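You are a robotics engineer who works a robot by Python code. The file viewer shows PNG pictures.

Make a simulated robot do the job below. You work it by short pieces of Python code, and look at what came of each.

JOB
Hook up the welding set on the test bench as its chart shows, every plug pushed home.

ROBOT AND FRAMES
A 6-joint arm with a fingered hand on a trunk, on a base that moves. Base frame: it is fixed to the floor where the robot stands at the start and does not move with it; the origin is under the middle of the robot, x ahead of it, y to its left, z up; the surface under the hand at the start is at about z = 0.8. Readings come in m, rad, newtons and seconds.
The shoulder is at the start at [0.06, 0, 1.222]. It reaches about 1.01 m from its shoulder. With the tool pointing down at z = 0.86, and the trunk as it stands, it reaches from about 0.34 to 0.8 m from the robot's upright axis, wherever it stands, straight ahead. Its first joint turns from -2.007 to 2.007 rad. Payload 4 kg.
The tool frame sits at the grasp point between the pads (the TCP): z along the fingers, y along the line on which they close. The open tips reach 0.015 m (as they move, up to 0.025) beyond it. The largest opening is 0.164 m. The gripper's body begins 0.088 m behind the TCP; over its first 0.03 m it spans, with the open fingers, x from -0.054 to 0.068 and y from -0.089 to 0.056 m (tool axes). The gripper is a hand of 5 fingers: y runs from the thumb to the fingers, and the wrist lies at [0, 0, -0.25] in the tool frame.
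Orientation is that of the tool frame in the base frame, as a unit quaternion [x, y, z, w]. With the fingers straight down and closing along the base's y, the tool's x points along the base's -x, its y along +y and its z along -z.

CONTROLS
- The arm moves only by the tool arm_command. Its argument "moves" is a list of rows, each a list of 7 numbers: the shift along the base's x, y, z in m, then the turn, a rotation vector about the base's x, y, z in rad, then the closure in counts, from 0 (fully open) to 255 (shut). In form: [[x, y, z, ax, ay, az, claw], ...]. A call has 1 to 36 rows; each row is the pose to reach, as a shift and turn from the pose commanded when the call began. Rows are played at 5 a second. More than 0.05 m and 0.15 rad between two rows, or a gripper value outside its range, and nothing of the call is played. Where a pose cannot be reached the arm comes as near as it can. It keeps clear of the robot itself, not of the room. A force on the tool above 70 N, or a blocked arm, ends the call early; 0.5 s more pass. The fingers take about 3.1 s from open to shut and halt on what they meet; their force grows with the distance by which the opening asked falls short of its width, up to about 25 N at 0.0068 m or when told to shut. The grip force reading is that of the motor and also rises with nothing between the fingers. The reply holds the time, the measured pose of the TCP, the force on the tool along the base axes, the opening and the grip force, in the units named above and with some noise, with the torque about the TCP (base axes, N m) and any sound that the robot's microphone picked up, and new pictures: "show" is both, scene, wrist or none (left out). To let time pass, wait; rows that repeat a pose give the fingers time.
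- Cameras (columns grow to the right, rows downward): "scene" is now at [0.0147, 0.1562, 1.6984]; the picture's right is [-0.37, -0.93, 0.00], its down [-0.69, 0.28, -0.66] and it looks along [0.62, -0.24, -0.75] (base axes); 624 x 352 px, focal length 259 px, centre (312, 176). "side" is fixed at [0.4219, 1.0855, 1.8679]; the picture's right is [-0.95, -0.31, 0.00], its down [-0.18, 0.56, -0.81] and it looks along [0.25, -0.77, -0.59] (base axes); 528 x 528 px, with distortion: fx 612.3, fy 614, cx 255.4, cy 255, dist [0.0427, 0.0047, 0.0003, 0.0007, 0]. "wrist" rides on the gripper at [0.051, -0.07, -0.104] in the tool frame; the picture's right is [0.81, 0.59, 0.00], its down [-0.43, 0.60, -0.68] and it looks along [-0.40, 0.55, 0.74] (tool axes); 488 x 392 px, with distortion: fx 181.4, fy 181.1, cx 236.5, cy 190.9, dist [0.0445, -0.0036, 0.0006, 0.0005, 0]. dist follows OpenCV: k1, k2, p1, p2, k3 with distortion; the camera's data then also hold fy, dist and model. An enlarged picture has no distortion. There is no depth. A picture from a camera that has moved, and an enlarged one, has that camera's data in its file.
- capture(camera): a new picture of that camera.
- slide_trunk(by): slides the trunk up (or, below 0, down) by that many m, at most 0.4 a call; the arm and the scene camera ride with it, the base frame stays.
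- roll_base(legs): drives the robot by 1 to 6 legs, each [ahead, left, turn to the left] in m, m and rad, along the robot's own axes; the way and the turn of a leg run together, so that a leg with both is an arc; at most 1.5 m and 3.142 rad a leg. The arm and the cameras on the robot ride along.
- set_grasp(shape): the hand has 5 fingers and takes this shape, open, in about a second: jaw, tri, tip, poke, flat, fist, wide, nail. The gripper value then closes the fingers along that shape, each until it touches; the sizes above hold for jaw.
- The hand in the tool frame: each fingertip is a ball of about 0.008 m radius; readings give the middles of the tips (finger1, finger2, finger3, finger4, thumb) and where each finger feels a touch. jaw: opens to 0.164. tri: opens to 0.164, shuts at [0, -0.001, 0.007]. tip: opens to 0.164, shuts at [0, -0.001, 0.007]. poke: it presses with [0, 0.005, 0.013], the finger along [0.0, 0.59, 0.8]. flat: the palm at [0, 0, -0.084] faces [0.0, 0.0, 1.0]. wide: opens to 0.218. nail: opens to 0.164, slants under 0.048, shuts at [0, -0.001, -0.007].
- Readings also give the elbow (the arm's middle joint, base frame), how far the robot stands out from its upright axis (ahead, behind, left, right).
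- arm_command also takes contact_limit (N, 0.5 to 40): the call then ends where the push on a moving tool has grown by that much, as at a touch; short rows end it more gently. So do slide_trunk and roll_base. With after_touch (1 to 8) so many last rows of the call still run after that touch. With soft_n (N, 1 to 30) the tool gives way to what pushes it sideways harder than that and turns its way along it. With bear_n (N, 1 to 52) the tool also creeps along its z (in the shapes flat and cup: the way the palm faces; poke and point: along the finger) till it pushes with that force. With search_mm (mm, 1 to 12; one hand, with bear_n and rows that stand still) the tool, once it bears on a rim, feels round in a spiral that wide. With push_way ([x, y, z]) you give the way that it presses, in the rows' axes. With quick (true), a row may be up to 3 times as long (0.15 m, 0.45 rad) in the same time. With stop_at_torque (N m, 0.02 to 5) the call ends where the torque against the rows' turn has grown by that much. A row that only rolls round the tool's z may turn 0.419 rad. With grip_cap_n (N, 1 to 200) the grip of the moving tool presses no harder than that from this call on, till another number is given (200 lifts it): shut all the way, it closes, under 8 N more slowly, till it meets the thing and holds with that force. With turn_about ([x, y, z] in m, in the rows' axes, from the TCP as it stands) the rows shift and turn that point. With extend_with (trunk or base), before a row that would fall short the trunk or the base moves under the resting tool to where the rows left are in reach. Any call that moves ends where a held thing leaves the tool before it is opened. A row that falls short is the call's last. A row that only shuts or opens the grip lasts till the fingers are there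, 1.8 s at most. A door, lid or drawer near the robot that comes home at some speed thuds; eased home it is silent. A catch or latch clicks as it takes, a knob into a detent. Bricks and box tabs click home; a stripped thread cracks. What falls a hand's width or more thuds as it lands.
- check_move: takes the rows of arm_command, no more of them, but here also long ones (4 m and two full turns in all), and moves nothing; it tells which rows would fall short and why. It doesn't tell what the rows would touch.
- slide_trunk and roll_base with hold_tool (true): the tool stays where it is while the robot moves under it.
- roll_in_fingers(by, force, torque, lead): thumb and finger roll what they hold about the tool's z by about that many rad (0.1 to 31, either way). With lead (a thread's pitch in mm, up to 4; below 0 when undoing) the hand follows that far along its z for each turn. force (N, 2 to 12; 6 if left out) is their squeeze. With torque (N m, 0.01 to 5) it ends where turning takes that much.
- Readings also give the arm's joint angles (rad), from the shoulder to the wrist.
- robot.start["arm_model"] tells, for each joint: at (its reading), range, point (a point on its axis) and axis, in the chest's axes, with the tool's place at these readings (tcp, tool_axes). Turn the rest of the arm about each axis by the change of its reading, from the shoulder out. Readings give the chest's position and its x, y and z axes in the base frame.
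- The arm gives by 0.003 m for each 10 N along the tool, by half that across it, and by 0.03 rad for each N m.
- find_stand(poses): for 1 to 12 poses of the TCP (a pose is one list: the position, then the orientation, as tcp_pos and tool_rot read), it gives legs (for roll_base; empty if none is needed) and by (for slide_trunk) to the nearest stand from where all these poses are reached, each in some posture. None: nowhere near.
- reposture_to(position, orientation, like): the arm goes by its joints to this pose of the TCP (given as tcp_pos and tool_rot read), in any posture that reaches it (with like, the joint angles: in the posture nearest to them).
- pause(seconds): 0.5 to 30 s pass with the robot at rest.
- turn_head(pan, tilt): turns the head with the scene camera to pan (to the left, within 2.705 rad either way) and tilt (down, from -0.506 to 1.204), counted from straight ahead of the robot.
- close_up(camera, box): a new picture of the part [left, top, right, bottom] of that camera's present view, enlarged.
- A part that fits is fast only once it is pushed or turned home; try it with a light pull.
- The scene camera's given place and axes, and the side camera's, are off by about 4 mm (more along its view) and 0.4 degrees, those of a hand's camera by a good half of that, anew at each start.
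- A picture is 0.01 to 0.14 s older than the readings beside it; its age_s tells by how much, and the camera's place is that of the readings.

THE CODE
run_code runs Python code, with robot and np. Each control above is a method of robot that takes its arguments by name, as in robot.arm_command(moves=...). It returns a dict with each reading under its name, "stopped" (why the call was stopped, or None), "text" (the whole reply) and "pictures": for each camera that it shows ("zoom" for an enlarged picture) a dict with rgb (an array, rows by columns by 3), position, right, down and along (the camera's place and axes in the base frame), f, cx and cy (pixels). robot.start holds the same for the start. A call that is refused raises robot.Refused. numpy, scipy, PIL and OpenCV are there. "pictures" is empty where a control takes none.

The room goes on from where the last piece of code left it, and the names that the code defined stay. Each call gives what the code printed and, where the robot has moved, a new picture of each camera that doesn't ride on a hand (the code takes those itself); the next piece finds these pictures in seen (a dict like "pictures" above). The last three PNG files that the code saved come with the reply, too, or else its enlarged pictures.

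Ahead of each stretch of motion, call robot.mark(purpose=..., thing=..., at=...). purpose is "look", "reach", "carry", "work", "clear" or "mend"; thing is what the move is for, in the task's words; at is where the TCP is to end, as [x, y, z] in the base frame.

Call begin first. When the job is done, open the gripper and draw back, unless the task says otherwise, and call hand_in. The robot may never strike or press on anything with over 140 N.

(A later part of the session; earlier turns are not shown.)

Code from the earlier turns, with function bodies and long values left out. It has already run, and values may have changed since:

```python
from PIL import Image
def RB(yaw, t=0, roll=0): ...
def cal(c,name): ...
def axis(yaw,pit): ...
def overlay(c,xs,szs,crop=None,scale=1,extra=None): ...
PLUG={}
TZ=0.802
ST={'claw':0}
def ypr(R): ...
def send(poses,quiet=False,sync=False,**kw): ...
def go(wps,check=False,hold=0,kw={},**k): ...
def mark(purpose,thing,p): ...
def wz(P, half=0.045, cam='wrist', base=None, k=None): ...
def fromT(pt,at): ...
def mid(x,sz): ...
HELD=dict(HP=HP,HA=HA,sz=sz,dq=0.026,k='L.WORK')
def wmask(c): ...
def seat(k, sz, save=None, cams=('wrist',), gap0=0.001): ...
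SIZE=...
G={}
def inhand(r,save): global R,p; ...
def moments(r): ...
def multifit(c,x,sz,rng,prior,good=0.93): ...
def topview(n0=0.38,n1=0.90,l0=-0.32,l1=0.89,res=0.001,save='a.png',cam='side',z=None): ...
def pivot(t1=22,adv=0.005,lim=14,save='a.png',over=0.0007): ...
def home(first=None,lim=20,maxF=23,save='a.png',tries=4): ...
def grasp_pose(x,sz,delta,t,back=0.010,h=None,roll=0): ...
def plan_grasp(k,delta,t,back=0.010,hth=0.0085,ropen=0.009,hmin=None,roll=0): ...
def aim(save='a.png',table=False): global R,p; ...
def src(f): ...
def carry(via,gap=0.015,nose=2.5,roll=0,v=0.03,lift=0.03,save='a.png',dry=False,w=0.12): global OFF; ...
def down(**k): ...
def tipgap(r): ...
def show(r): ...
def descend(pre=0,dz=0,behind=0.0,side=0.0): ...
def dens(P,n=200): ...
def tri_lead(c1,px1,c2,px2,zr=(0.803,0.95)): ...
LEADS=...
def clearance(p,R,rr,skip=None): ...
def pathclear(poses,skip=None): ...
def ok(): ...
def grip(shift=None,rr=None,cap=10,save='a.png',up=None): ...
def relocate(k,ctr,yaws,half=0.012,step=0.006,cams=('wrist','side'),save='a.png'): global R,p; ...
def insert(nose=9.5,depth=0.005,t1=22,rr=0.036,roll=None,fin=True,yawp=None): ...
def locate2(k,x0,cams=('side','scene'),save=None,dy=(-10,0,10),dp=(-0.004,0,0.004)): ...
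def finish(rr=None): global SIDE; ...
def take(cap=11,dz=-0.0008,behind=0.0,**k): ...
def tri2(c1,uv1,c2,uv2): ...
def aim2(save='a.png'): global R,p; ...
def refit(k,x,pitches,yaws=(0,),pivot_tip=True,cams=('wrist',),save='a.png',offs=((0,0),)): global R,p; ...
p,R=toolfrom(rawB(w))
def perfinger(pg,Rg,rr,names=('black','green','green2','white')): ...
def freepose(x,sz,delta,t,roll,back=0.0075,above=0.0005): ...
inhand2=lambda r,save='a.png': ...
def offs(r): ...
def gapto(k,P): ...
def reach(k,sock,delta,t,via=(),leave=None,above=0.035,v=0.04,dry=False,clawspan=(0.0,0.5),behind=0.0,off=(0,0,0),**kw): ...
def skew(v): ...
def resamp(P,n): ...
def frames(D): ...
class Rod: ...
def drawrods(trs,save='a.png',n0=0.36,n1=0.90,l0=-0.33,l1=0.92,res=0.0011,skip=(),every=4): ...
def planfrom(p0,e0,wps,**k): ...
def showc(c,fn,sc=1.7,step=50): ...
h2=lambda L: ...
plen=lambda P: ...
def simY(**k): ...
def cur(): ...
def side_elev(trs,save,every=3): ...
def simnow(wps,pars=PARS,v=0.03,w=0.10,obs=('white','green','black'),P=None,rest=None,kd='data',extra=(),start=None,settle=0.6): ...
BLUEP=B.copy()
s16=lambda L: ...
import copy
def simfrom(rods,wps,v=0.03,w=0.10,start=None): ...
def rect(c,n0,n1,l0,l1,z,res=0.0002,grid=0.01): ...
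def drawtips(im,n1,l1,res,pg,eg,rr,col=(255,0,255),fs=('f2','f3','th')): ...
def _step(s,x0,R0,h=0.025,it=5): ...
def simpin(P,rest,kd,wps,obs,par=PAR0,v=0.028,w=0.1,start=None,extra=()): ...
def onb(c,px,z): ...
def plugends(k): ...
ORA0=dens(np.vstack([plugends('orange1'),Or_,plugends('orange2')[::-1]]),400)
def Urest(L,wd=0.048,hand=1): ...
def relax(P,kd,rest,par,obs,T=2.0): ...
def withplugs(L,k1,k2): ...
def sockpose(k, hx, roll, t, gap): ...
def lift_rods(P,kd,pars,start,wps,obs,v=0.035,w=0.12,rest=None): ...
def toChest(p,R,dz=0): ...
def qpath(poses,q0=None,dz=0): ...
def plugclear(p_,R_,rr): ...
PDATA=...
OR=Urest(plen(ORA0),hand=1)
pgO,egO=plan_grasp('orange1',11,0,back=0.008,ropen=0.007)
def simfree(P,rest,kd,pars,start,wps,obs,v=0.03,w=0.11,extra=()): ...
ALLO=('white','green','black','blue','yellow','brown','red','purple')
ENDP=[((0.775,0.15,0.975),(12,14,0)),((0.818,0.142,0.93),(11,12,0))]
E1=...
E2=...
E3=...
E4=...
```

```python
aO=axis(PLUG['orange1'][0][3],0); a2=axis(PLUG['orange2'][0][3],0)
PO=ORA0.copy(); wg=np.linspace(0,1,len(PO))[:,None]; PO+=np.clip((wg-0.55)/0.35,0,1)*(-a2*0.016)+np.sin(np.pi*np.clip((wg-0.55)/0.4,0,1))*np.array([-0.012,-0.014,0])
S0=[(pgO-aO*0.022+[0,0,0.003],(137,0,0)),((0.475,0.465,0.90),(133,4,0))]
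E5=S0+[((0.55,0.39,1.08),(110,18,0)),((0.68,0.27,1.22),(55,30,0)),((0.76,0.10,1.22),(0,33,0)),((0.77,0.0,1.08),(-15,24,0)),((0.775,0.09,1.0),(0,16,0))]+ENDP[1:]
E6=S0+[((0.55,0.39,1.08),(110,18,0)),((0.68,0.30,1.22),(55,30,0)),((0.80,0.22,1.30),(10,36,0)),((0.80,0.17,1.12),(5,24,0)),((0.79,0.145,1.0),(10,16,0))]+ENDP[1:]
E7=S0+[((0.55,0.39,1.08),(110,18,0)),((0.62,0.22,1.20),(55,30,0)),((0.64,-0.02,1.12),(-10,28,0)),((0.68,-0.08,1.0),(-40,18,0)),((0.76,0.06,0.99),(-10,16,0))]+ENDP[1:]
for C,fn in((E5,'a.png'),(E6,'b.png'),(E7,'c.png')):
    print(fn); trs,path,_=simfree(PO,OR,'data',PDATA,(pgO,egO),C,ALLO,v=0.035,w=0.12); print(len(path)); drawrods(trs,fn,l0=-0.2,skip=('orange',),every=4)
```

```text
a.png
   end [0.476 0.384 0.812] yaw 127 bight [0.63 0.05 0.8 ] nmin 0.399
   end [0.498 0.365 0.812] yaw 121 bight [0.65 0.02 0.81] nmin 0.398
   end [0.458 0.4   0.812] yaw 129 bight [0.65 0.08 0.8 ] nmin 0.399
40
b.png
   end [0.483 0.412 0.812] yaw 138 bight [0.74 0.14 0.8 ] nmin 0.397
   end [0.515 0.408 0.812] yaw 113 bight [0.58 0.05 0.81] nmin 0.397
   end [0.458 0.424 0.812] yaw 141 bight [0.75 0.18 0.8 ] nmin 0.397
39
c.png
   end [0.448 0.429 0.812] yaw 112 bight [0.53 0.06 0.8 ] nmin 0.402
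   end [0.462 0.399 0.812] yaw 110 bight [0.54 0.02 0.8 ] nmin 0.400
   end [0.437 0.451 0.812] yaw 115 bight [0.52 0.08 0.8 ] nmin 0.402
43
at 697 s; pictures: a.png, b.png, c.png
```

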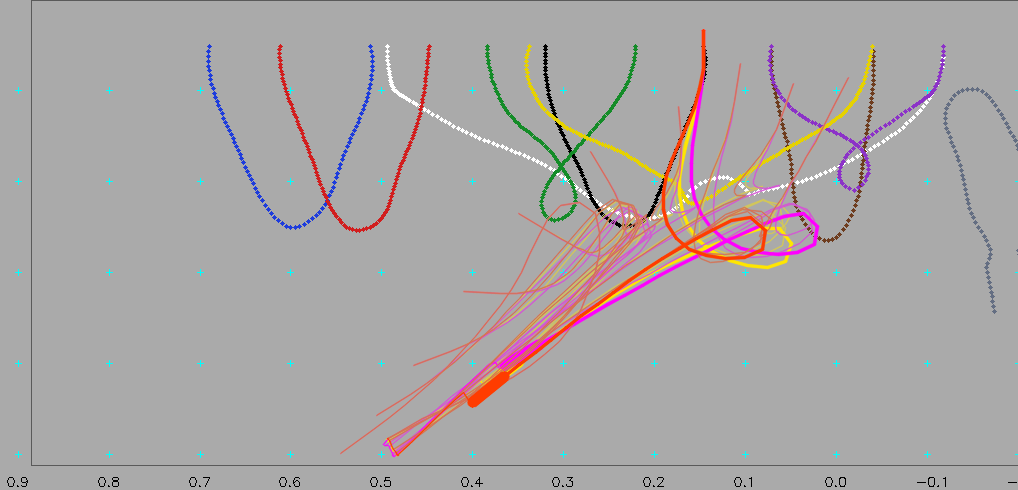

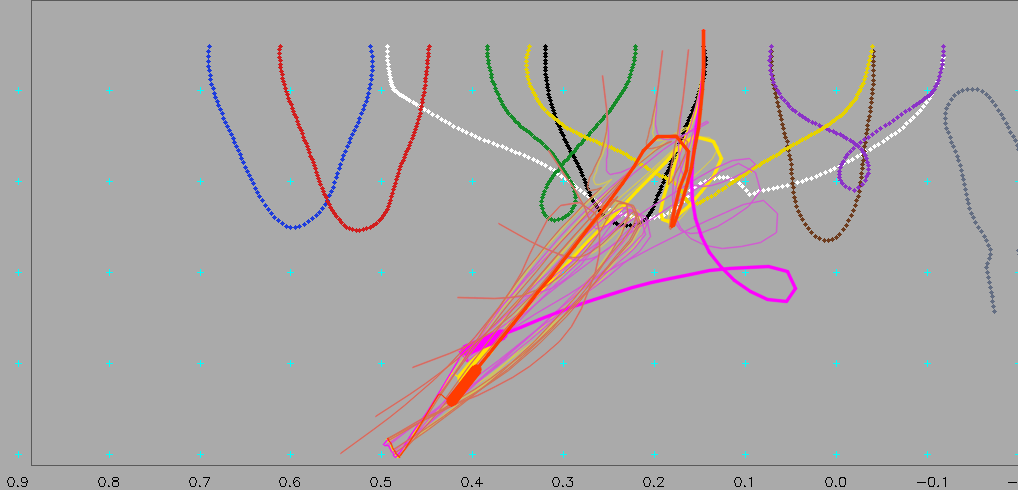

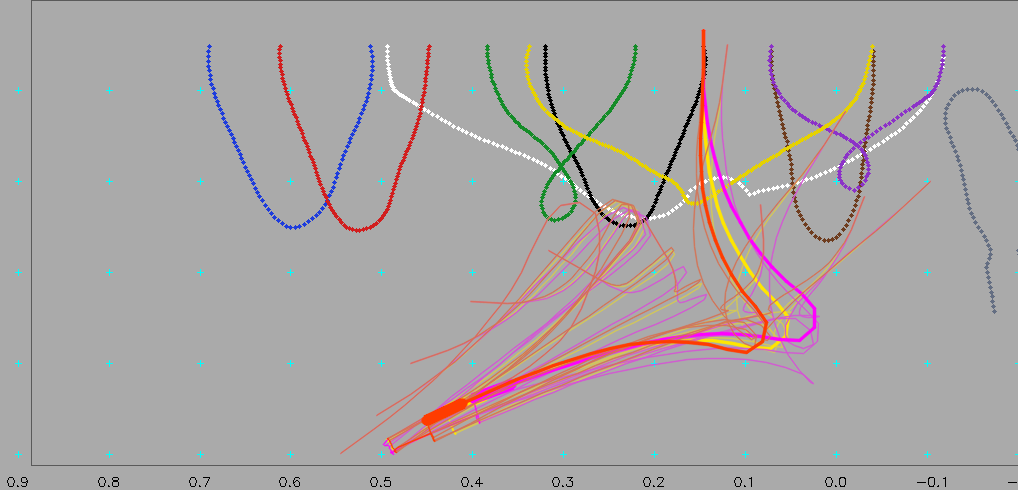

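```python
E8=S0+[((0.56,0.39,1.08),(105,16,0)),((0.70,0.30,1.23),(50,30,0)),((0.83,0.20,1.33),(10,38,0)),((0.72,0.0,1.17),(-25,30,0)),((0.70,-0.03,1.02),(-35,18,0)),((0.77,0.08,0.985),(-8,15,0))]+ENDP[1:]
E9=S0+[((0.56,0.39,1.08),(105,16,0)),((0.70,0.29,1.23),(50,30,0)),((0.81,0.12,1.30),(0,38,0)),((0.76,-0.12,1.12),(-35,28,0)),((0.72,-0.06,1.02),(-40,18,0)),((0.77,0.08,0.985),(-8,15,0))]+ENDP[1:]
for C,fn in((E8,'a.png'),(E9,'b.png')):
    print(fn); trs,path,_=simfree(PO,OR,'data',PDATA,(pgO,egO),C,ALLO,v=0.035,w=0.12); print(len(path)); drawrods(trs,fn,l0=-0.2,skip=('orange',),every=4)
    q=qpath(path[::2],q0=np.array([-0.79,0.42,0,2.48,0,0.25,-1.6])); print(q.min(0).round(2),q.max(0).round(2))
```

```text
a.png
   end [0.557 0.372 0.812] yaw 110 bight [0.65 0.01 0.8 ] nmin 0.397
   end [0.56  0.372 0.812] yaw 108 bight [0.64 0.   0.81] nmin 0.397
   end [0.54  0.384 0.812] yaw 110 bight [0.65 0.02 0.81] nmin 0.397
47
[-0.78 -0.09  1.53 -0.01  0.21 -1.98  0.  ] [0.58 0.66 2.5  0.52 1.17 0.04 0.  ]
b.png
   end [0.57  0.318 0.812] yaw 112 bight [ 0.66 -0.04  0.81] nmin 0.397
   end [0.598 0.305 0.812] yaw 107 bight [ 0.66 -0.07  0.82] nmin 0.397
   end [0.55  0.333 0.812] yaw 113 bight [ 0.66 -0.03  0.81] nmin 0.397
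49
[-0.78 -0.09  1.53 -0.04  0.21 -1.98  0.  ] [0.65 0.66 2.5  0.52 1.19 0.11 0.  ]
at 697 s; pictures: a.png, b.png
```

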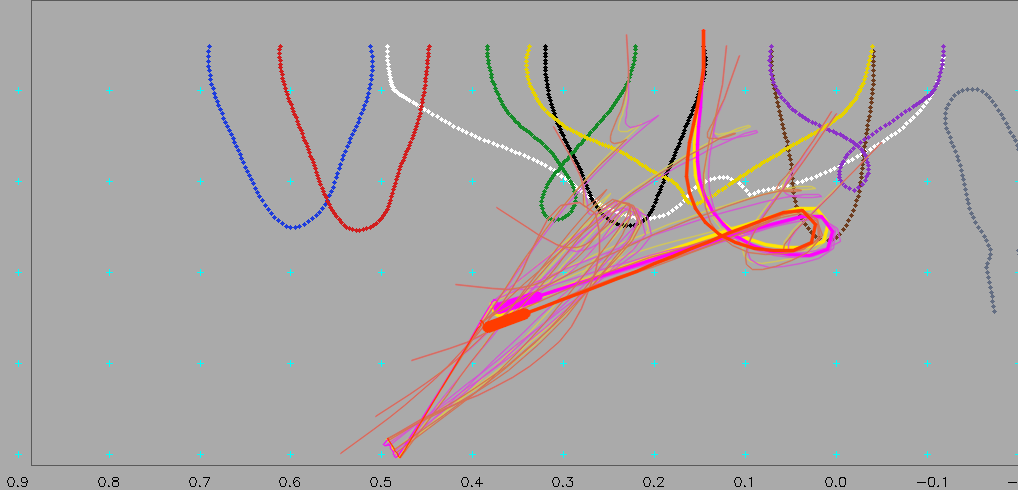

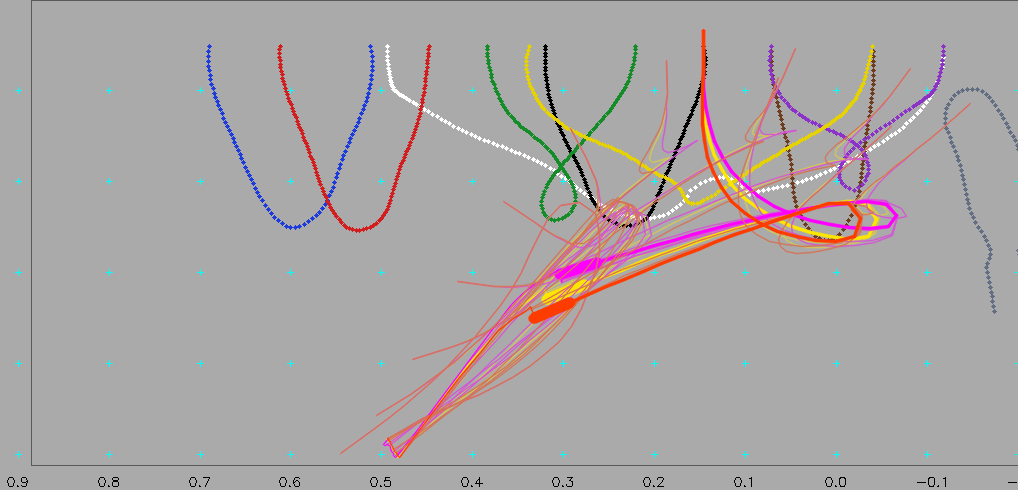

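```python
E10=S0+[((0.56,0.39,1.08),(105,16,0)),((0.70,0.30,1.23),(50,30,0)),((0.82,0.19,1.32),(12,38,0)),((0.735,0.08,1.15),(-5,28,0)),((0.75,0.11,1.01),(3,17,0))]+ENDP
E11=S0+[((0.56,0.39,1.08),(105,16,0)),((0.70,0.30,1.23),(50,30,0)),((0.82,0.19,1.32),(12,38,0)),((0.66,0.08,1.17),(-15,28,0)),((0.64,0.04,1.01),(-25,17,0))]+ENDP
outs={}
for C,fn in((E10,'a.png'),(E11,'b.png')):
    print(fn); trs,path,rods=simfree(PO,OR,'data',PDATA,(pgO,egO),C,ALLO,v=0.035,w=0.12); print(len(path)); drawrods(trs,fn,l0=-0.2,skip=('orange',),every=4); outs[fn]=(trs,rods)
    q=qpath(path[::2],q0=np.array([-0.79,0.42,0,2.48,0,0.25,-1.6])); print(q.min(0).round(2),q.max(0).round(2))
def reverse(rod):
    # the same lead, now held by its other plug
    rd=copy.deepcopy(rod); X=rod.pts()[0]; F=np.diag([-1.,-1,1]); rd.R=(rod.R@F)[::-1].copy(); rd.l=rod.l[::-1].copy(); rd.x0=X[-1].copy()
    rd.rest=np.array([F@m.T@F for m in rod.rest[::-1]]); rd.P=rd.pts()[1]; rd.V=0*rd.P; rd.pin=rd.P[-5:].copy(); return rd
trs2=[]
for fn in outs:
    rd=reverse(outs[fn][1][0]); X=rd.pts()[0]; d=X[0]-X[1]; yw=np.degrees(np.arctan2(d[1],d[0]))+10; p0=X[0]-RB(yw)@np.array([-0.004,0.043,0.005])
    path=planfrom(p0,(yw,0,0),[(p0+[0,0,0.04],(yw,0,0)),(np.array([0.64,0.50,1.0]),(70,12,0)),(np.array([0.76,0.645,0.99]),(15,14,0)),(np.array([0.818,0.647,0.93]),(10,12,0))],v=0.03,w=0.11); trs2.append(rd.run(path,None,None))
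drawrods(trs2,'c.png',l0=-0.2,skip=('orange',),every=4)
```

```text
a.png
   end [0.547 0.376 0.812] yaw 114 bight [0.66 0.02 0.81] nmin 0.397
   end [0.554 0.37  0.812] yaw 111 bight [0.65 0.01 0.81] nmin 0.397
   end [0.52  0.388 0.812] yaw 123 bight [0.69 0.05 0.8 ] nmin 0.397
41
[-0.78 -0.09  1.56  0.01  0.21 -1.98  0.  ] [ 0.46  0.66  2.5   0.52  1.17 -0.54  0.  ]
b.png
   end [0.557 0.382 0.812] yaw 102 bight [0.58 0.01 0.82] nmin 0.397
   end [0.582 0.38  0.812] yaw 91 bight [ 0.56 -0.    0.8 ] nmin 0.397
   end [0.525 0.392 0.812] yaw 110 bight [0.59 0.03 0.81] nmin 0.397
47
[-0.78 -0.14  1.56  0.01  0.21 -1.98  0.  ] [ 0.54  0.66  2.5   0.52  1.17 -0.2   0.  ]
at 697 s; pictures: a.png, b.png, c.png
```

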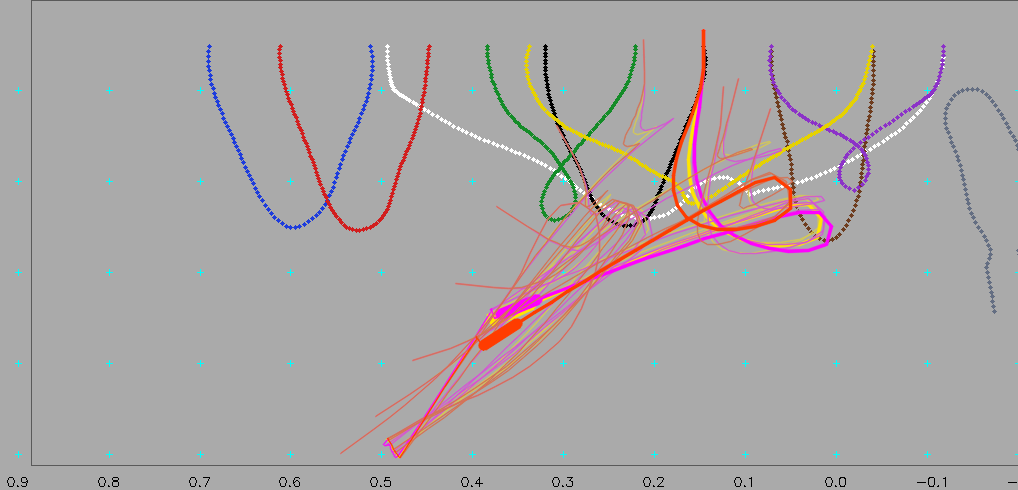

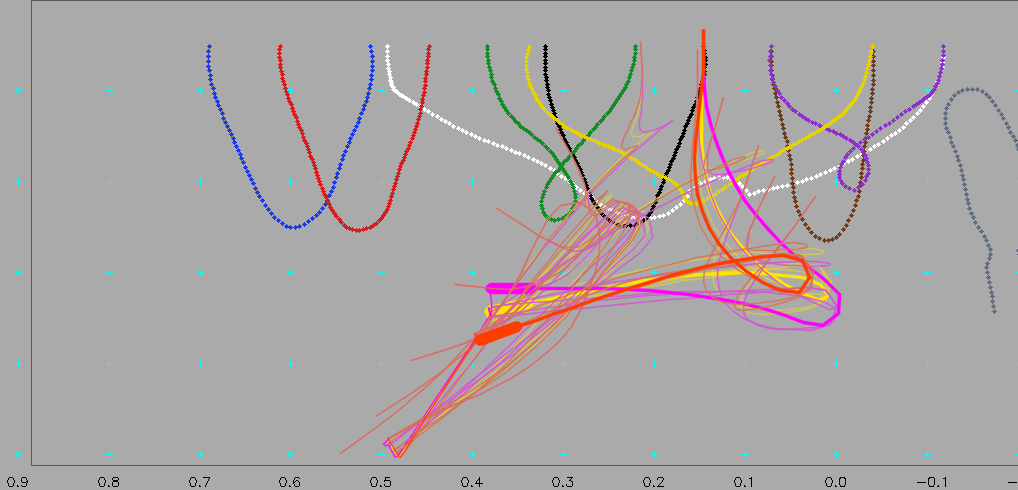

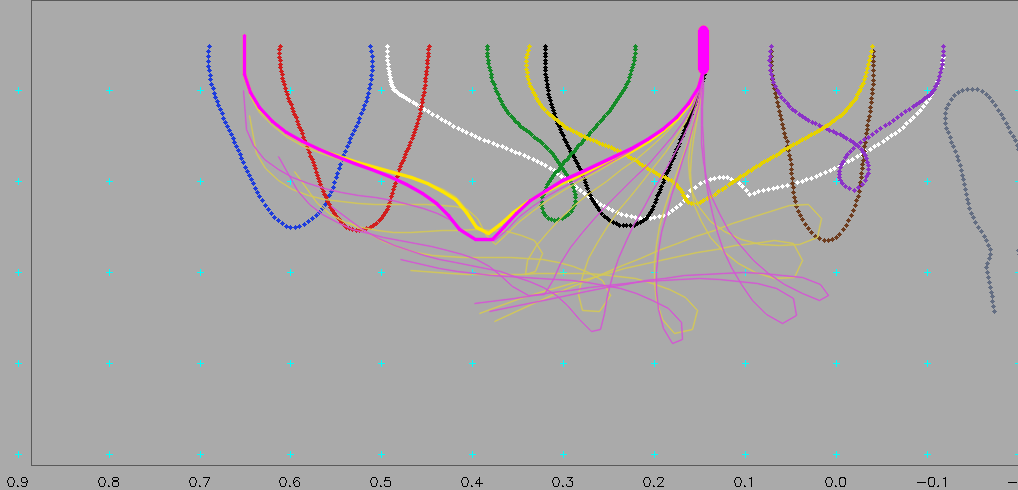

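```python
SIDE=robot.capture(camera='side')['pictures']['side']; locate2('orange1',[.4014,.5452,126.3]); locate2('orange2',[.4092,.5068,121.6])
ST['yaw']=ypr(ST['R'])[0]
LV=[(ST['p']+[-0.006,0,0.024],(-11,22,-6)),(ST['p']+[-0.06,0.0,0.085],(0,15,-3))]
VIA=[((0.60,0.58,0.97),(70,3,0)),((0.445,0.525,0.91),(132,0,0))]
r=reach('orange1','P.COOLER',11,0,via=VIA,leave=LV,back=0.0075,ropen=0.0065,behind=-0.013)
for cams in(('side',),('scene',)): seat('C.HOT',SIZE['hose'],None,cams=cams)
```

```text
orange1 [0.4013 0.5452 0.812 ] [126.4   0. ] inl 0.88 n 249
orange2 [0.4093 0.5069 0.8119] [121.5   0.1] inl 0.89 n 257
grasp [0.4339 0.5081 0.8173] [137.4   0.    0. ] h 8.5 rc 27.3 thumb at -10.7
25 {'table': (34, 22), 'orange': (24, 22)} at grasp {'table': (-1, 0), 'orange': (-2, 0)}
t 702.6 p [0.4301 0.519  0.8539] ytr [137.    0.1   0.1] F [ 0.2 -0.   0.1] w 0.0514 g 0.0 | joints allow a turn about the tool's z of: [4.538, -1.396]
[[0.0191, 0.0276, 0.0063], [-0.0201, 0.0268, 0.0076]]
aim orange1 d [-0.7  2.6 -2.5] [-0. -1.] inl 0.94 n 108 track [ 4.5 -0.1 -0.6] [-0.4  0.1 -0. ]
C.HOT face-S [-0.1 -0.3 -0.2] [ 1.3 -0.6] inl 1.00 n 103
C.HOT face-S [ 0.3  0.1 -0.6] [ 2.1 -0.7] inl 1.00 n 85
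at 703 s; pictures: scene, side, a.png
```

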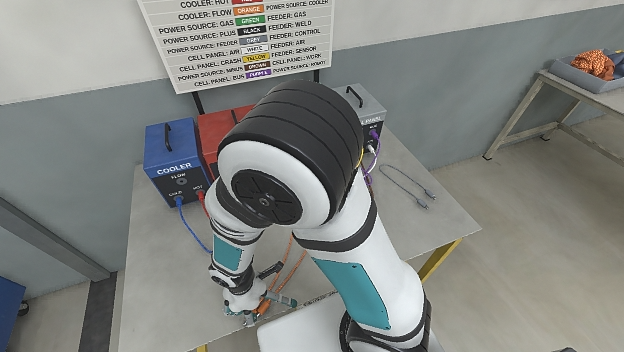

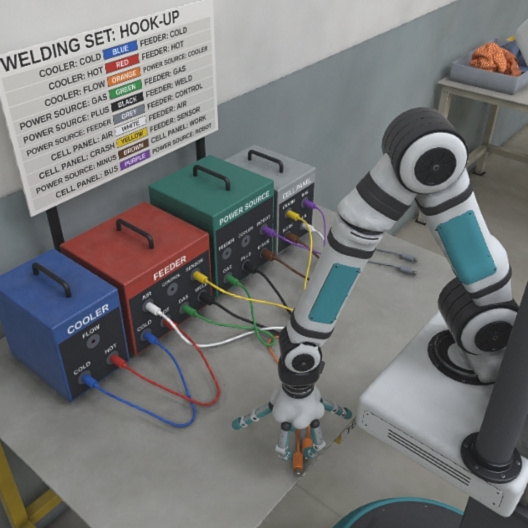

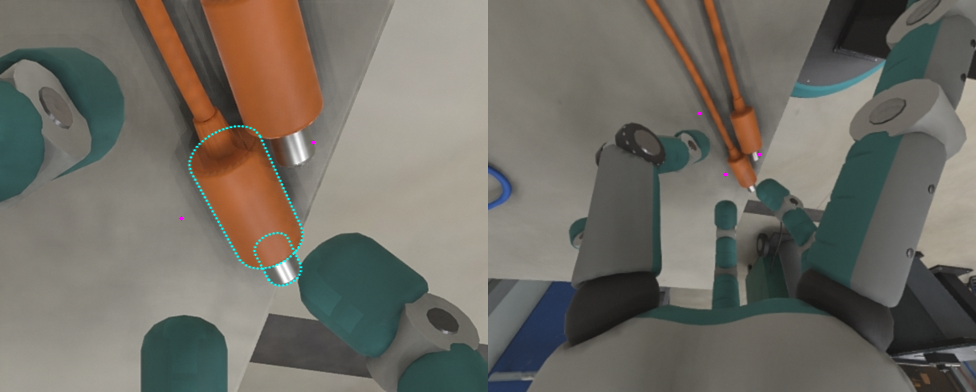

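```python
r=down(dz=-0.0012,behind=-0.015); print(r['stopped'])
SIDE=robot.capture(camera='side')['pictures']['side']; c1=wz(np.array([0.43,0.49,0.807]),0.08,'side',base=SIDE); Image.fromarray(rect(c1,0.37,0.50,0.41,0.58,TZ+0.0095)).save('b.png')
```

```text
t 705.1 p [0.4331 0.5107 0.8152] ytr [137.    0.1   0.1] F [ 0.5  0.3 -0.2] w 0.052 g 0.0 | joints allow a turn about the tool's z of: [4.538, -1.396]
[[0.0191, 0.0276, 0.0063], [-0.0201, 0.0268, 0.0076]]
aim orange1 d [-1.6  1.3 -0.2] [ 0.  -0.9] inl 0.91 n 98 track [ 1.6 -0.3  0.9] [-0.3  0.2 -0. ]
corr tool [ 0.8 -0.6 -1.8] yaw err 0.4 face [-4.1 48.6  4.2]
None
at 705 s; pictures: scene, side, a.png, b.png
```

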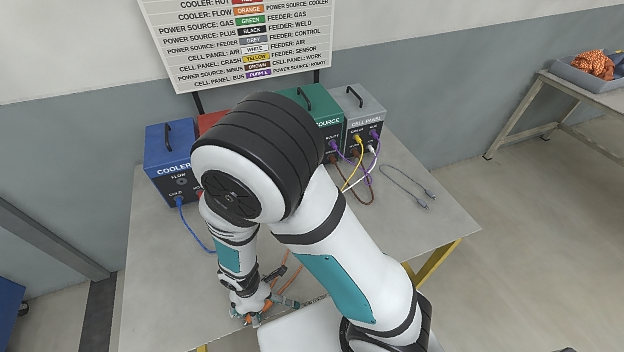

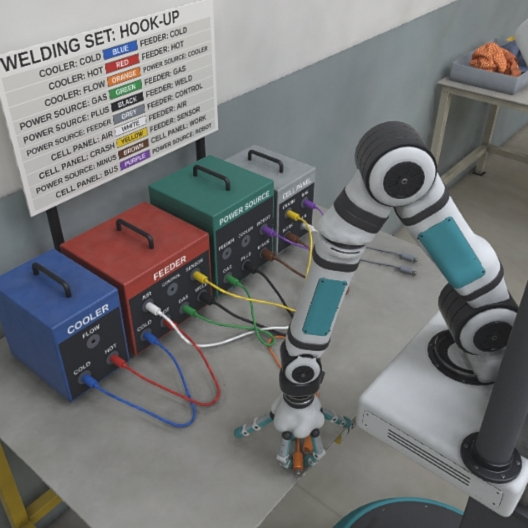

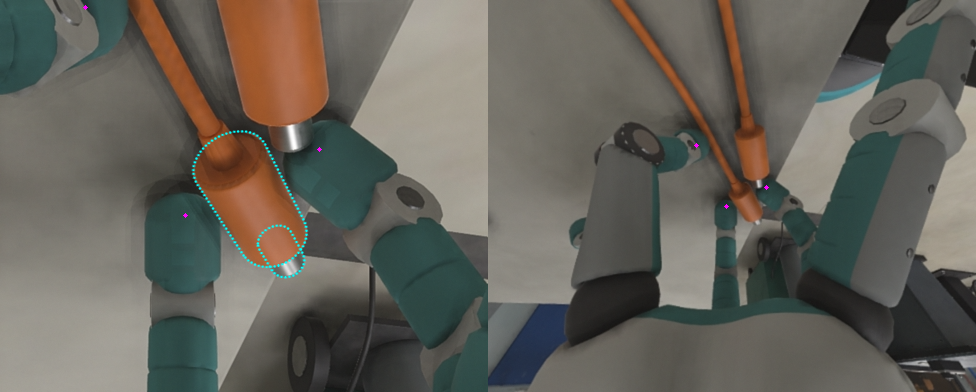

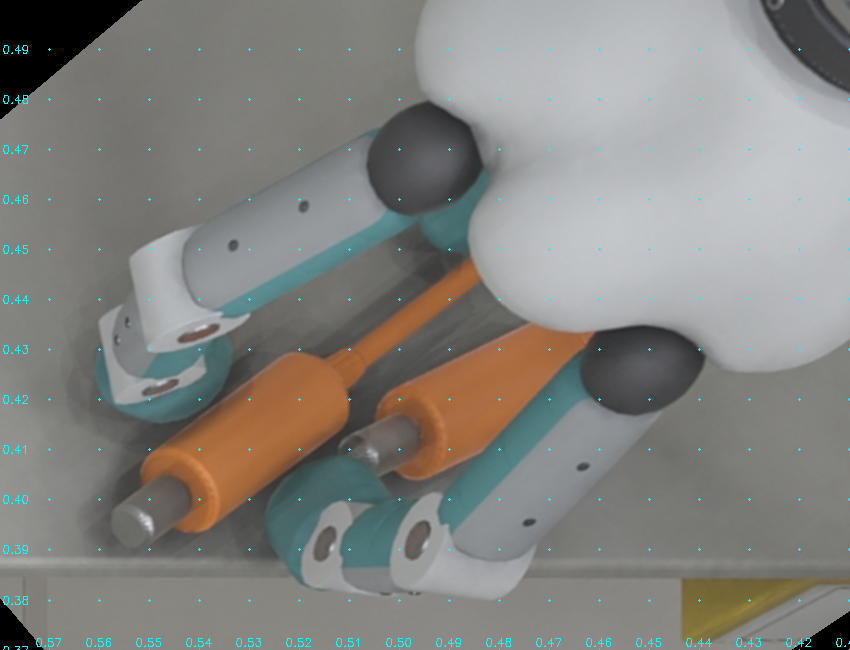

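```python
p0_=ST['p'].copy(); mark('reach',G['thing'],p0_)
r=send([(p0_-a2*0.004,ST['R'],ST['claw']),(p0_-a2*0.008,ST['R'],ST['claw']),(p0_-a2*0.008,ST['R'],ST['claw']),(p0_-a2*0.003,ST['R'],ST['claw']),(p0_+a2*0.0005,ST['R'],ST['claw'])])
PLUG['orange1']=(G['x'].copy(),PLUG['orange1'][1]); aim('b.png'); G['d']=(G['pg']-p)@R; print(np.round(G['d']*1000,1))
if abs(G['d'][0])<0.003 and abs(G['d'][1])<0.004: r=grip(cap=11); print(offs(r))
```

```text
t 706.6 p [0.4335 0.5109 0.8157] ytr [137.    0.1   0.1] F [0.1 0.  0.7] w 0.0524 g 0.0 | joints allow a turn about the tool's z of: [4.538, -1.396]
aim orange1 d [-0.6  0.1 -0.2] [0.1 0. ] inl 0.91 n 98 track [ 2.1 -0.6  1.4] [-0.3  0.2 -0. ]
[ 1.3  0.  -1.2]
   707.2 g 7.4 w 0.0352 gap 33.6 [[113.1, -35.9, -11.2], [17.2, 22.5, 6.5], [-16.4, 21.6, 7.3], [0.5, -25.0, 7.1]] [0, 1, 1, 0, 0] [-0.1  1.1  0.1]
   708.1 g 11.3 w 0.032 gap 30.1 [[98.3, -32.1, 1.1], [15.4, 16.4, 5.6], [-14.3, 12.0, 4.3], [0.0, -14.0, 0.9]] [0, 1, 1, 0, 0] [-0.3  0.7  0.8]
cap 13
   708.8 g 0.1 w 0.0278 gap 33.4 [[101.5, -33.1, -1.3], [16.7, 17.0, 6.5], [-16.6, 14.2, 6.0], [0.7, -19.1, 5.5]] [0, 1, 1, 0, 0] [-0.3  0.1  0.7]
   709.8 g 0.0 w 0.0289 gap 31.0 [[112.2, -36.7, -11.1], [15.2, 20.1, 7.9], [-15.8, 20.5, 7.9], [-0.4, -22.4, 6.9]] [0, 1, 1, 0, 0] [ 0.2 -0.2  0.7]
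   710.7 g 0.0 w 0.0288 gap 31.0 [[112.2, -36.7, -11.1], [15.5, 18.5, 6.6], [-15.5, 19.3, 7.4], [0.6, -22.1, 6.1]] [0, 1, 1, 0, 0] [ 0.4 -0.7  0.2]
   711.7 g 0.0 w 0.0277 gap 29.4 [[112.2, -36.7, -11.1], [14.4, 18.3, 7.1], [-15.0, 17.9, 7.1], [0.6, -22.1, 6.1]] [0, 1, 1, 0, 0] [-0.8 -0.7  0.6]
hand [-4.9 43.4  5.7] [-0.182  0.983  0.03 ] | inl 0.89 n 61 | yaw/pit [126.6  -1.5]
dq 25.7 Q [-0.2 18.1  4.9]
axis below tips -2.2 tips from rear [ 6.9 11.9]
[-0.1 -0.3]
at 712 s; pictures: scene, side, b.png, a.png
```

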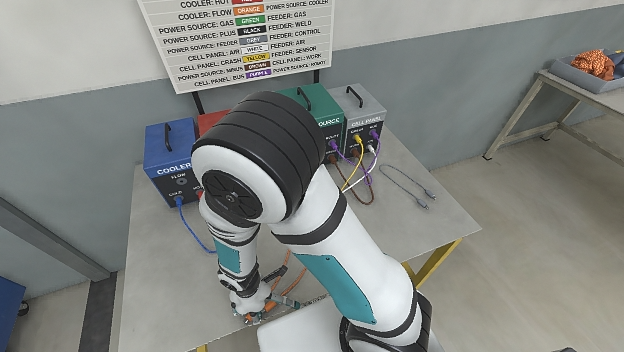

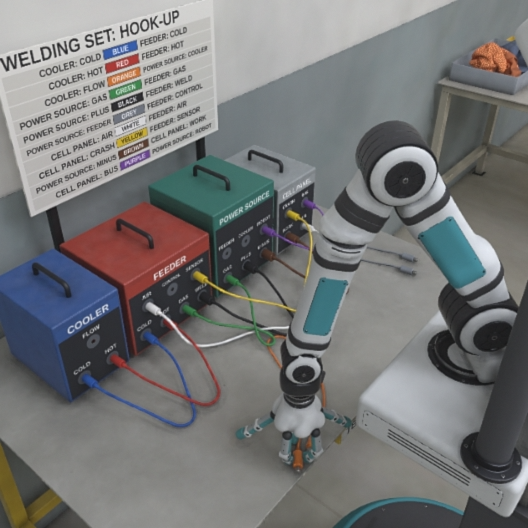

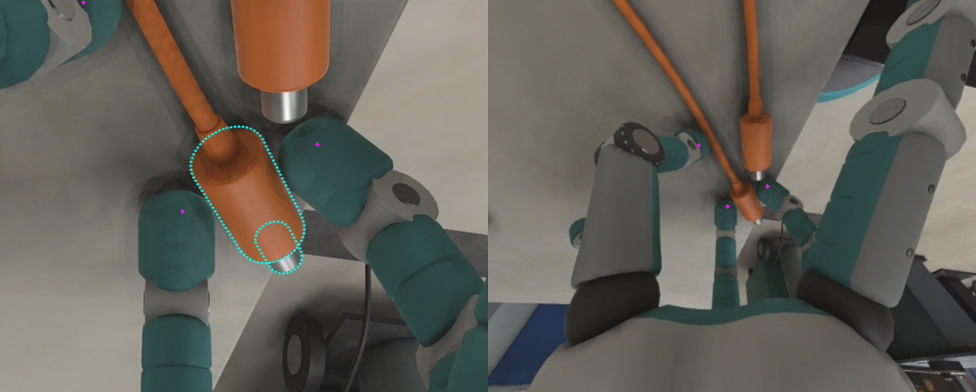

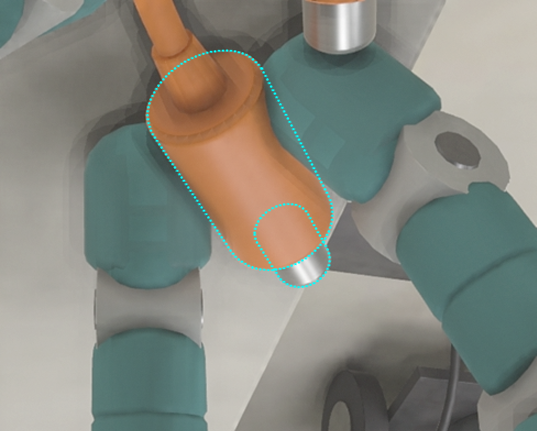

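```python
w=robot.capture(camera='wrist')['pictures']['wrist']; x2=PLUG['orange2'][0].copy(); x2[:3]-=a2*0.02; x2[3]-=0.1
c=wz(mid(x2,SIZE['data']),0.06,base=w); c['mask']=wmask(c); x2,inf=multifit(c,x2,SIZE['data'],(0.005,0.003,0.002,0.0012,0.0008),np.array([.006,.006,.001,.2,.02])); print(x2[:3],np.degrees(x2[3:]),inf['inl'])
Image.fromarray(np.hstack([overlay(c,[x2],[SIZE['data']],scale=1.0),overlay(cal(w,'wrist'),[],[],scale=1)])).save('a.png')
SIDE=robot.capture(camera='side')['pictures']['side']; topview(0.36,0.72,0.2,0.62,0.0005,save='b.png',cam='scene')
```

```text
[0.4183 0.4912 0.8114] [120.6103   0.9841] 0.9137931034482759
at 712 s; pictures: a.png, b.png
```

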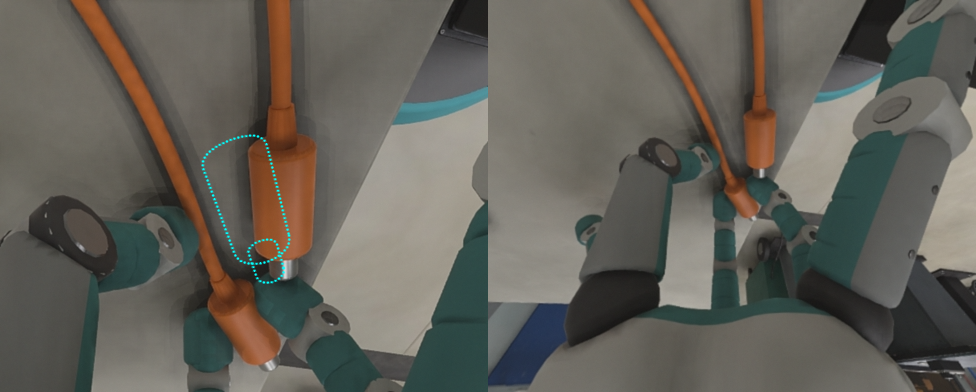

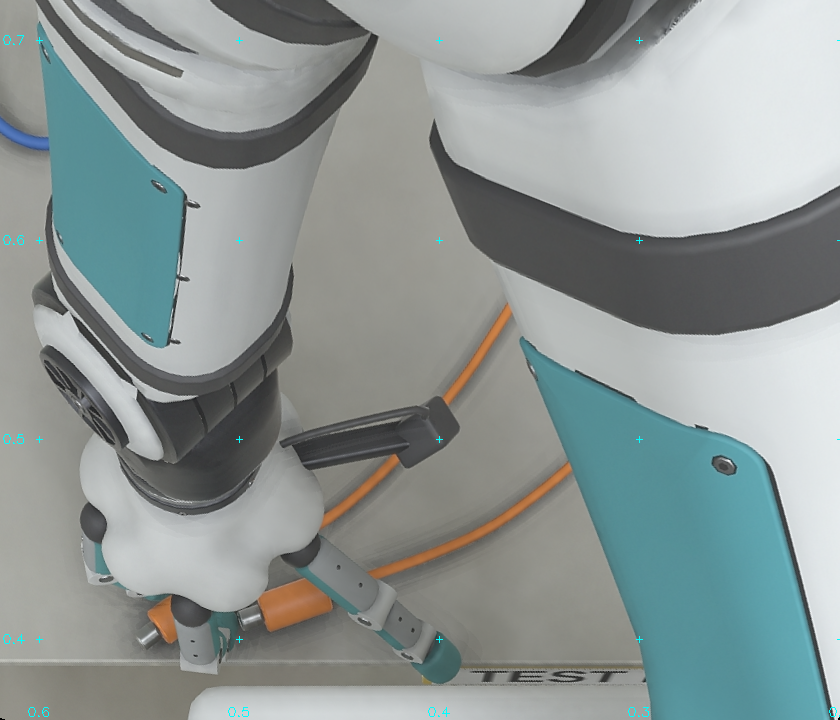

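```python
x1=fromT(HELD['HP'],HELD['HA']); a1=axis(x1[3],0)
PO=dens([x1[:3],x1[:3]-a1*0.035,x1[:3]-a1*0.06-[0,0,0.001],(0.473,0.44,0.806),(0.52,0.398,0.805),(0.575,0.358,0.805),(0.63,0.332,0.805),(0.668,0.312,0.805),(0.678,0.287,0.805),(0.66,0.262,0.805),(0.61,0.258,0.805),(0.545,0.282,0.805),(0.485,0.335,0.805),(0.446,0.395,0.806),(0.428,0.433,0.811),(0.421,0.453,0.812),(0.411,0.487,0.812)],400); print(plen(PO),plen(ORA0))
P0=ST['p'].copy(); e0=tuple(ypr(ST['R']))
TAIL=[((0.82,0.19,1.32),(12,38,0)),((0.69,0.08,1.16),(-10,28,0)),((0.68,0.07,1.01),(-15,17,0))]+ENDP
F1=[(P0+[0.015,-0.012,0.006],(137,0,0)),((0.475,0.465,0.90),(133,4,0)),((0.56,0.39,1.08),(105,16,0)),((0.70,0.30,1.23),(50,30,0))]+TAIL
F2=[(P0+[0.022,0.004,0.008],(135,0,0)),((0.55,0.555,0.87),(118,2,0)),((0.66,0.50,1.04),(85,14,0)),((0.74,0.35,1.21),(45,28,0))]+TAIL
F3=[(P0+[0.022,0.0,0.008],(135,0,0)),((0.54,0.52,0.88),(115,2,0)),((0.66,0.44,1.05),(80,14,0)),((0.74,0.31,1.21),(45,28,0))]+TAIL
for C,fn in((F1,'a.png'),(F2,'b.png'),(F3,'c.png')):
    print(fn); trs,path,rods=simfree(PO,OR,'data',PDATA,(P0,e0),C,ALLO,v=0.035,w=0.12); print(len(path),[round((0.5*(tr[:,-1,0]+tr[:,-2,0])).min(),3) for tr in trs]); drawrods(trs,fn,l0=-0.2,skip=('orange',),every=4)
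```

```text
0.7909859820903247 0.7869591212213785
a.png
   end [0.527 0.376 0.812] yaw 111 bight [0.63 0.01 0.8 ] nmin 0.387
   end [0.574 0.376 0.812] yaw 91 bight [ 0.55 -0.01  0.8 ] nmin 0.388
   end [0.502 0.389 0.812] yaw 119 bight [0.63 0.03 0.8 ] nmin 0.386
44 [np.float64(0.405), np.float64(0.406), np.float64(0.404)]
b.png
   end [0.527 0.381 0.812] yaw 112 bight [0.61 0.01 0.81] nmin 0.381
   end [0.574 0.381 0.812] yaw 91 bight [ 0.54 -0.    0.8 ] nmin 0.377
   end [0.501 0.39  0.812] yaw 118 bight [0.63 0.04 0.8 ] nmin 0.381
44 [np.float64(0.401), np.float64(0.397), np.float64(0.401)]
c.png
   end [0.527 0.374 0.812] yaw 111 bight [0.64 0.01 0.8 ] nmin 0.384
   end [0.576 0.376 0.812] yaw 91 bight [ 0.55 -0.01  0.8 ] nmin 0.384
   end [0.501 0.389 0.812] yaw 119 bight [0.63 0.03 0.8 ] nmin 0.384
43 [np.float64(0.404), np.float64(0.403), np.float64(0.403)]
at 712 s; pictures: a.png, b.png, c.png
```

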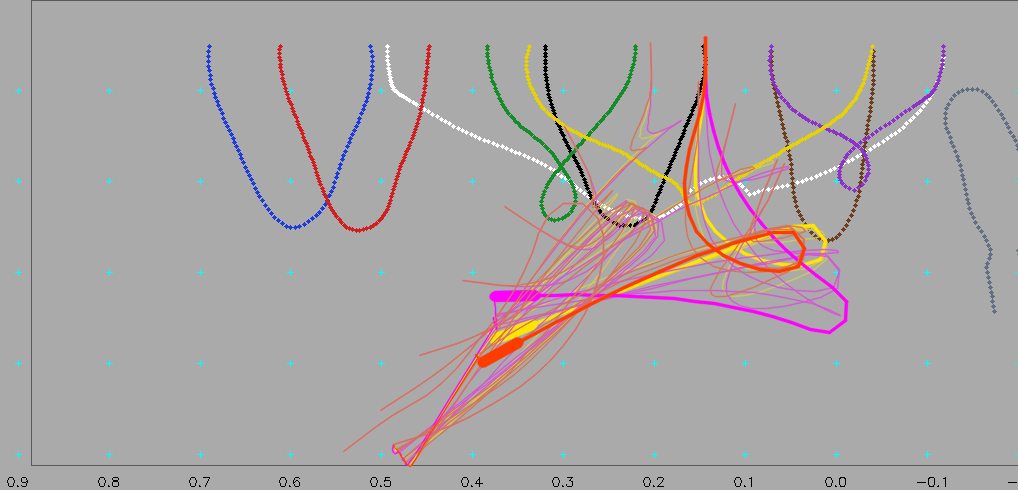

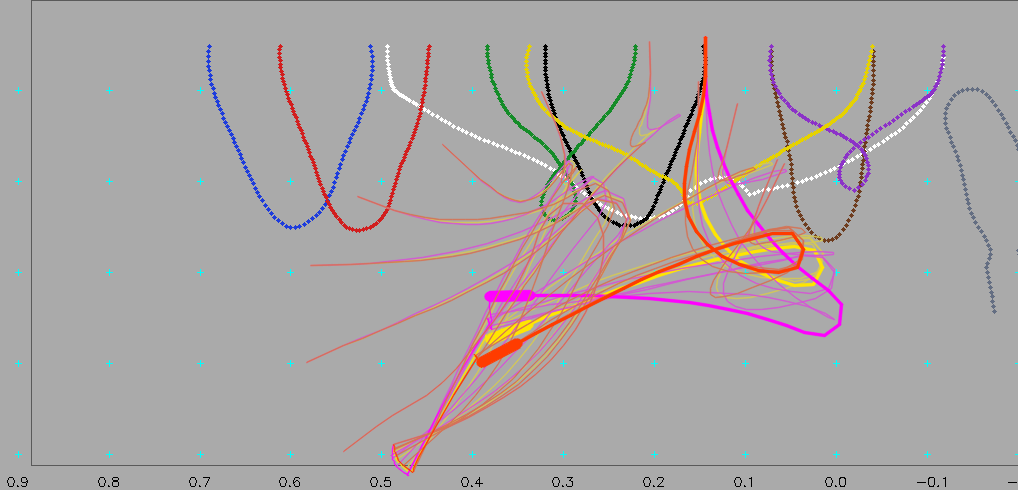

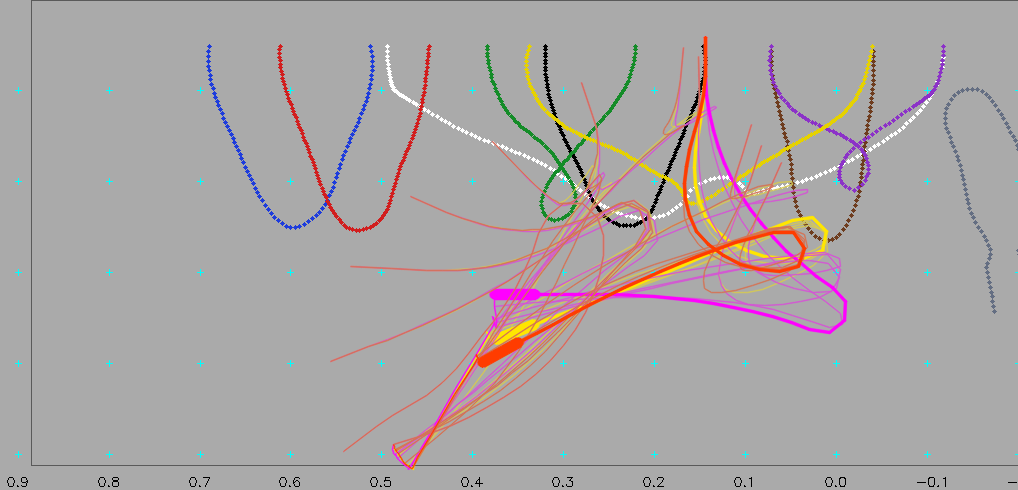

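```python
F4=[(P0+[0.018,-0.022,0.006],(137,0,0)),((0.49,0.44,0.88),(137,2,0)),((0.60,0.33,1.04),(130,12,0)),((0.73,0.24,1.20),(75,28,0))]+TAIL
F5=[(P0+[0.018,-0.022,0.006],(137,0,0)),((0.49,0.43,0.88),(133,2,0)),((0.59,0.28,1.03),(110,12,0)),((0.72,0.17,1.19),(60,28,0))]+TAIL
F6=[(P0+[0.018,-0.022,0.006],(137,0,0)),((0.49,0.43,0.88),(120,2,0)),((0.59,0.30,1.05),(70,16,0)),((0.72,0.22,1.21),(30,30,0))]+TAIL
for C,fn in((F4,'a.png'),(F5,'b.png'),(F6,'c.png')):
    print(fn); trs,path,rods=simfree(PO,OR,'data',PDATA,(P0,e0),C,ALLO,v=0.035,w=0.12); print(len(path),[round((0.5*(tr[:,-1,0]+tr[:,-2,0])).min(),3) for tr in trs]); drawrods(trs,fn,l0=-0.2,skip=('orange',),every=2)
    q=qpath(path[::2]); print(q.min(0).round(2),q.max(0).round(2))
```

```text
a.png
   end [0.5   0.38  0.812] yaw 117 bight [0.61 0.02 0.81] nmin 0.404
   end [0.542 0.375 0.812] yaw 97 bight [ 0.55 -0.01  0.8 ] nmin 0.401
   end [0.481 0.393 0.812] yaw 121 bight [0.62 0.05 0.8 ] nmin 0.398
49 [np.float64(0.416), np.float64(0.413), np.float64(0.415)]
[-0.8  -0.07  1.54  0.01  0.2  -2.36  0.  ] [ 0.48  0.65  2.5   0.57  1.38 -0.31  0.  ]
b.png
   end [0.498 0.374 0.812] yaw 119 bight [0.61 0.02 0.81] nmin 0.405
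   end [0.537 0.366 0.812] yaw 99 bight [ 0.56 -0.02  0.8 ] nmin 0.401
   end [0.481 0.388 0.812] yaw 122 bight [0.63 0.04 0.8 ] nmin 0.405
46 [np.float64(0.416), np.float64(0.413), np.float64(0.417)]
[-0.8  -0.07  1.54  0.01  0.2  -2.2   0.  ] [ 0.48  0.63  2.51  0.56  1.28 -0.3   0.  ]
c.png
   end [0.502 0.376 0.812] yaw 117 bight [0.61 0.02 0.81] nmin 0.405
   end [0.545 0.372 0.812] yaw 97 bight [ 0.55 -0.01  0.8 ] nmin 0.401
   end [0.484 0.39  0.812] yaw 121 bight [0.62 0.04 0.8 ] nmin 0.405
43 [np.float64(0.416), np.float64(0.413), np.float64(0.417)]
[-0.8  -0.08  1.58  0.01  0.2  -1.74  0.  ] [ 0.48  0.65  2.51  0.48  0.97 -0.31  0.  ]
at 712 s; pictures: a.png, b.png, c.png
```

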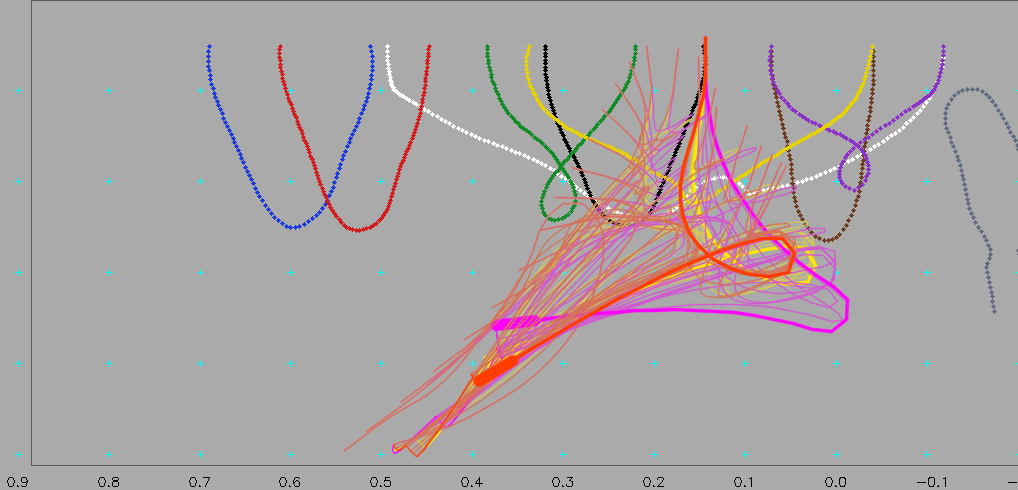

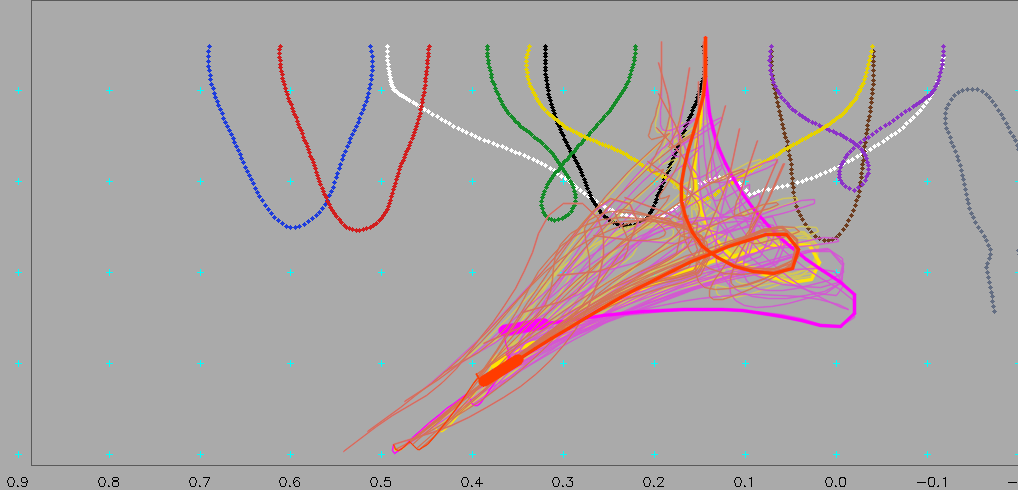

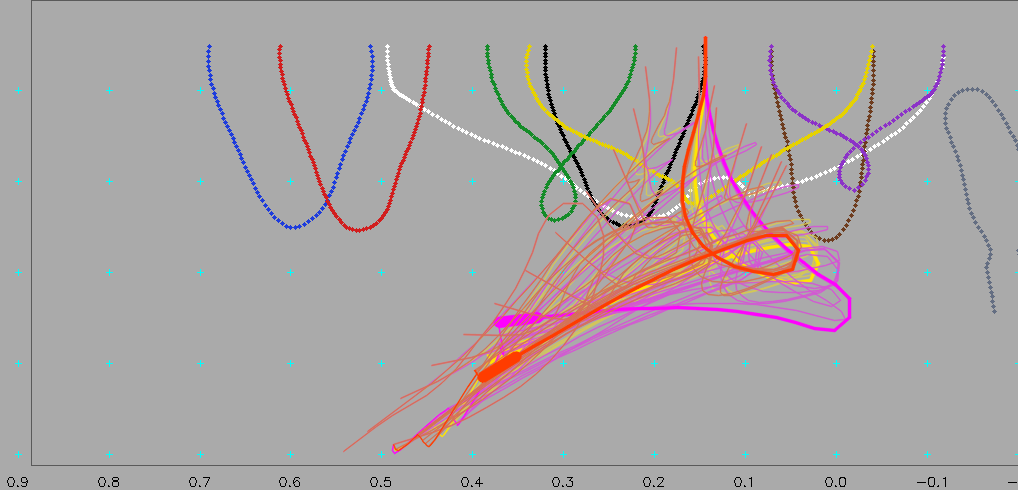

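```python
UP=[(P0+[0.001,0.0005,0.014],(137,0,0)),(P0+[0.02,-0.022,0.045],(134,0,0)),((0.495,0.43,0.915),(118,3,0)),((0.585,0.32,1.065),(72,16,0)),((0.72,0.25,1.22),(32,30,0)),((0.825,0.20,1.335),(12,38,0))]
trs,path,rodsO=simfree(PO,OR,'data',PDATA,(P0,e0),UP,ALLO,v=0.03,w=0.11); print([round((0.5*(tr[:,-1,0]+tr[:,-2,0])).min(),3) for tr in trs])
wps=[(np.array(a_,float),e) for a_,e in UP]
mark('carry',G['thing'],G['dest'])
r=go(wps,v=0.03,w=0.11,check=True,kw=dict(grip_cap_n=200)); print(offs(r))
SIDE=robot.capture(camera='side')['pictures']['side']; topview(0.36,0.90,-0.1,0.7,0.0008,save='a.png'); inhand(r,'c.png')
```

```text
end [0.531 0.371 0.809] yaw 148 bight [0.79 0.17 1.  ] nmin 0.403
   end [0.532 0.367 0.809] yaw 147 bight [0.79 0.16 1.  ] nmin 0.401
   end [0.51  0.386 0.809] yaw 148 bight [0.78 0.18 1.  ] nmin 0.397
[np.float64(0.415), np.float64(0.413), np.float64(0.415)]
t 718.4 p [0.8252 0.2026 1.3352] ytr [12.2 38.   0.1] F [-0.2 -0.3  0.1] w 0.0272 g 0.0 | touch: [-, [0.0089, 0.0169, 0.0065], [-0.0101, 0.0192, 0.0074], -, -] ; joints allow a turn about the tool's z of: [3.491, -2.443]
[-0.9  0.5]
hand [-4.1 43.1  5.2] [-0.138  0.99   0.03 ] | inl 0.88 n 51 | yaw/pit [ 2.2 35.8]
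dq 25.1 Q [-0.7 18.3  4.4]
at 727 s; pictures: scene, side, a.png, c.png
```

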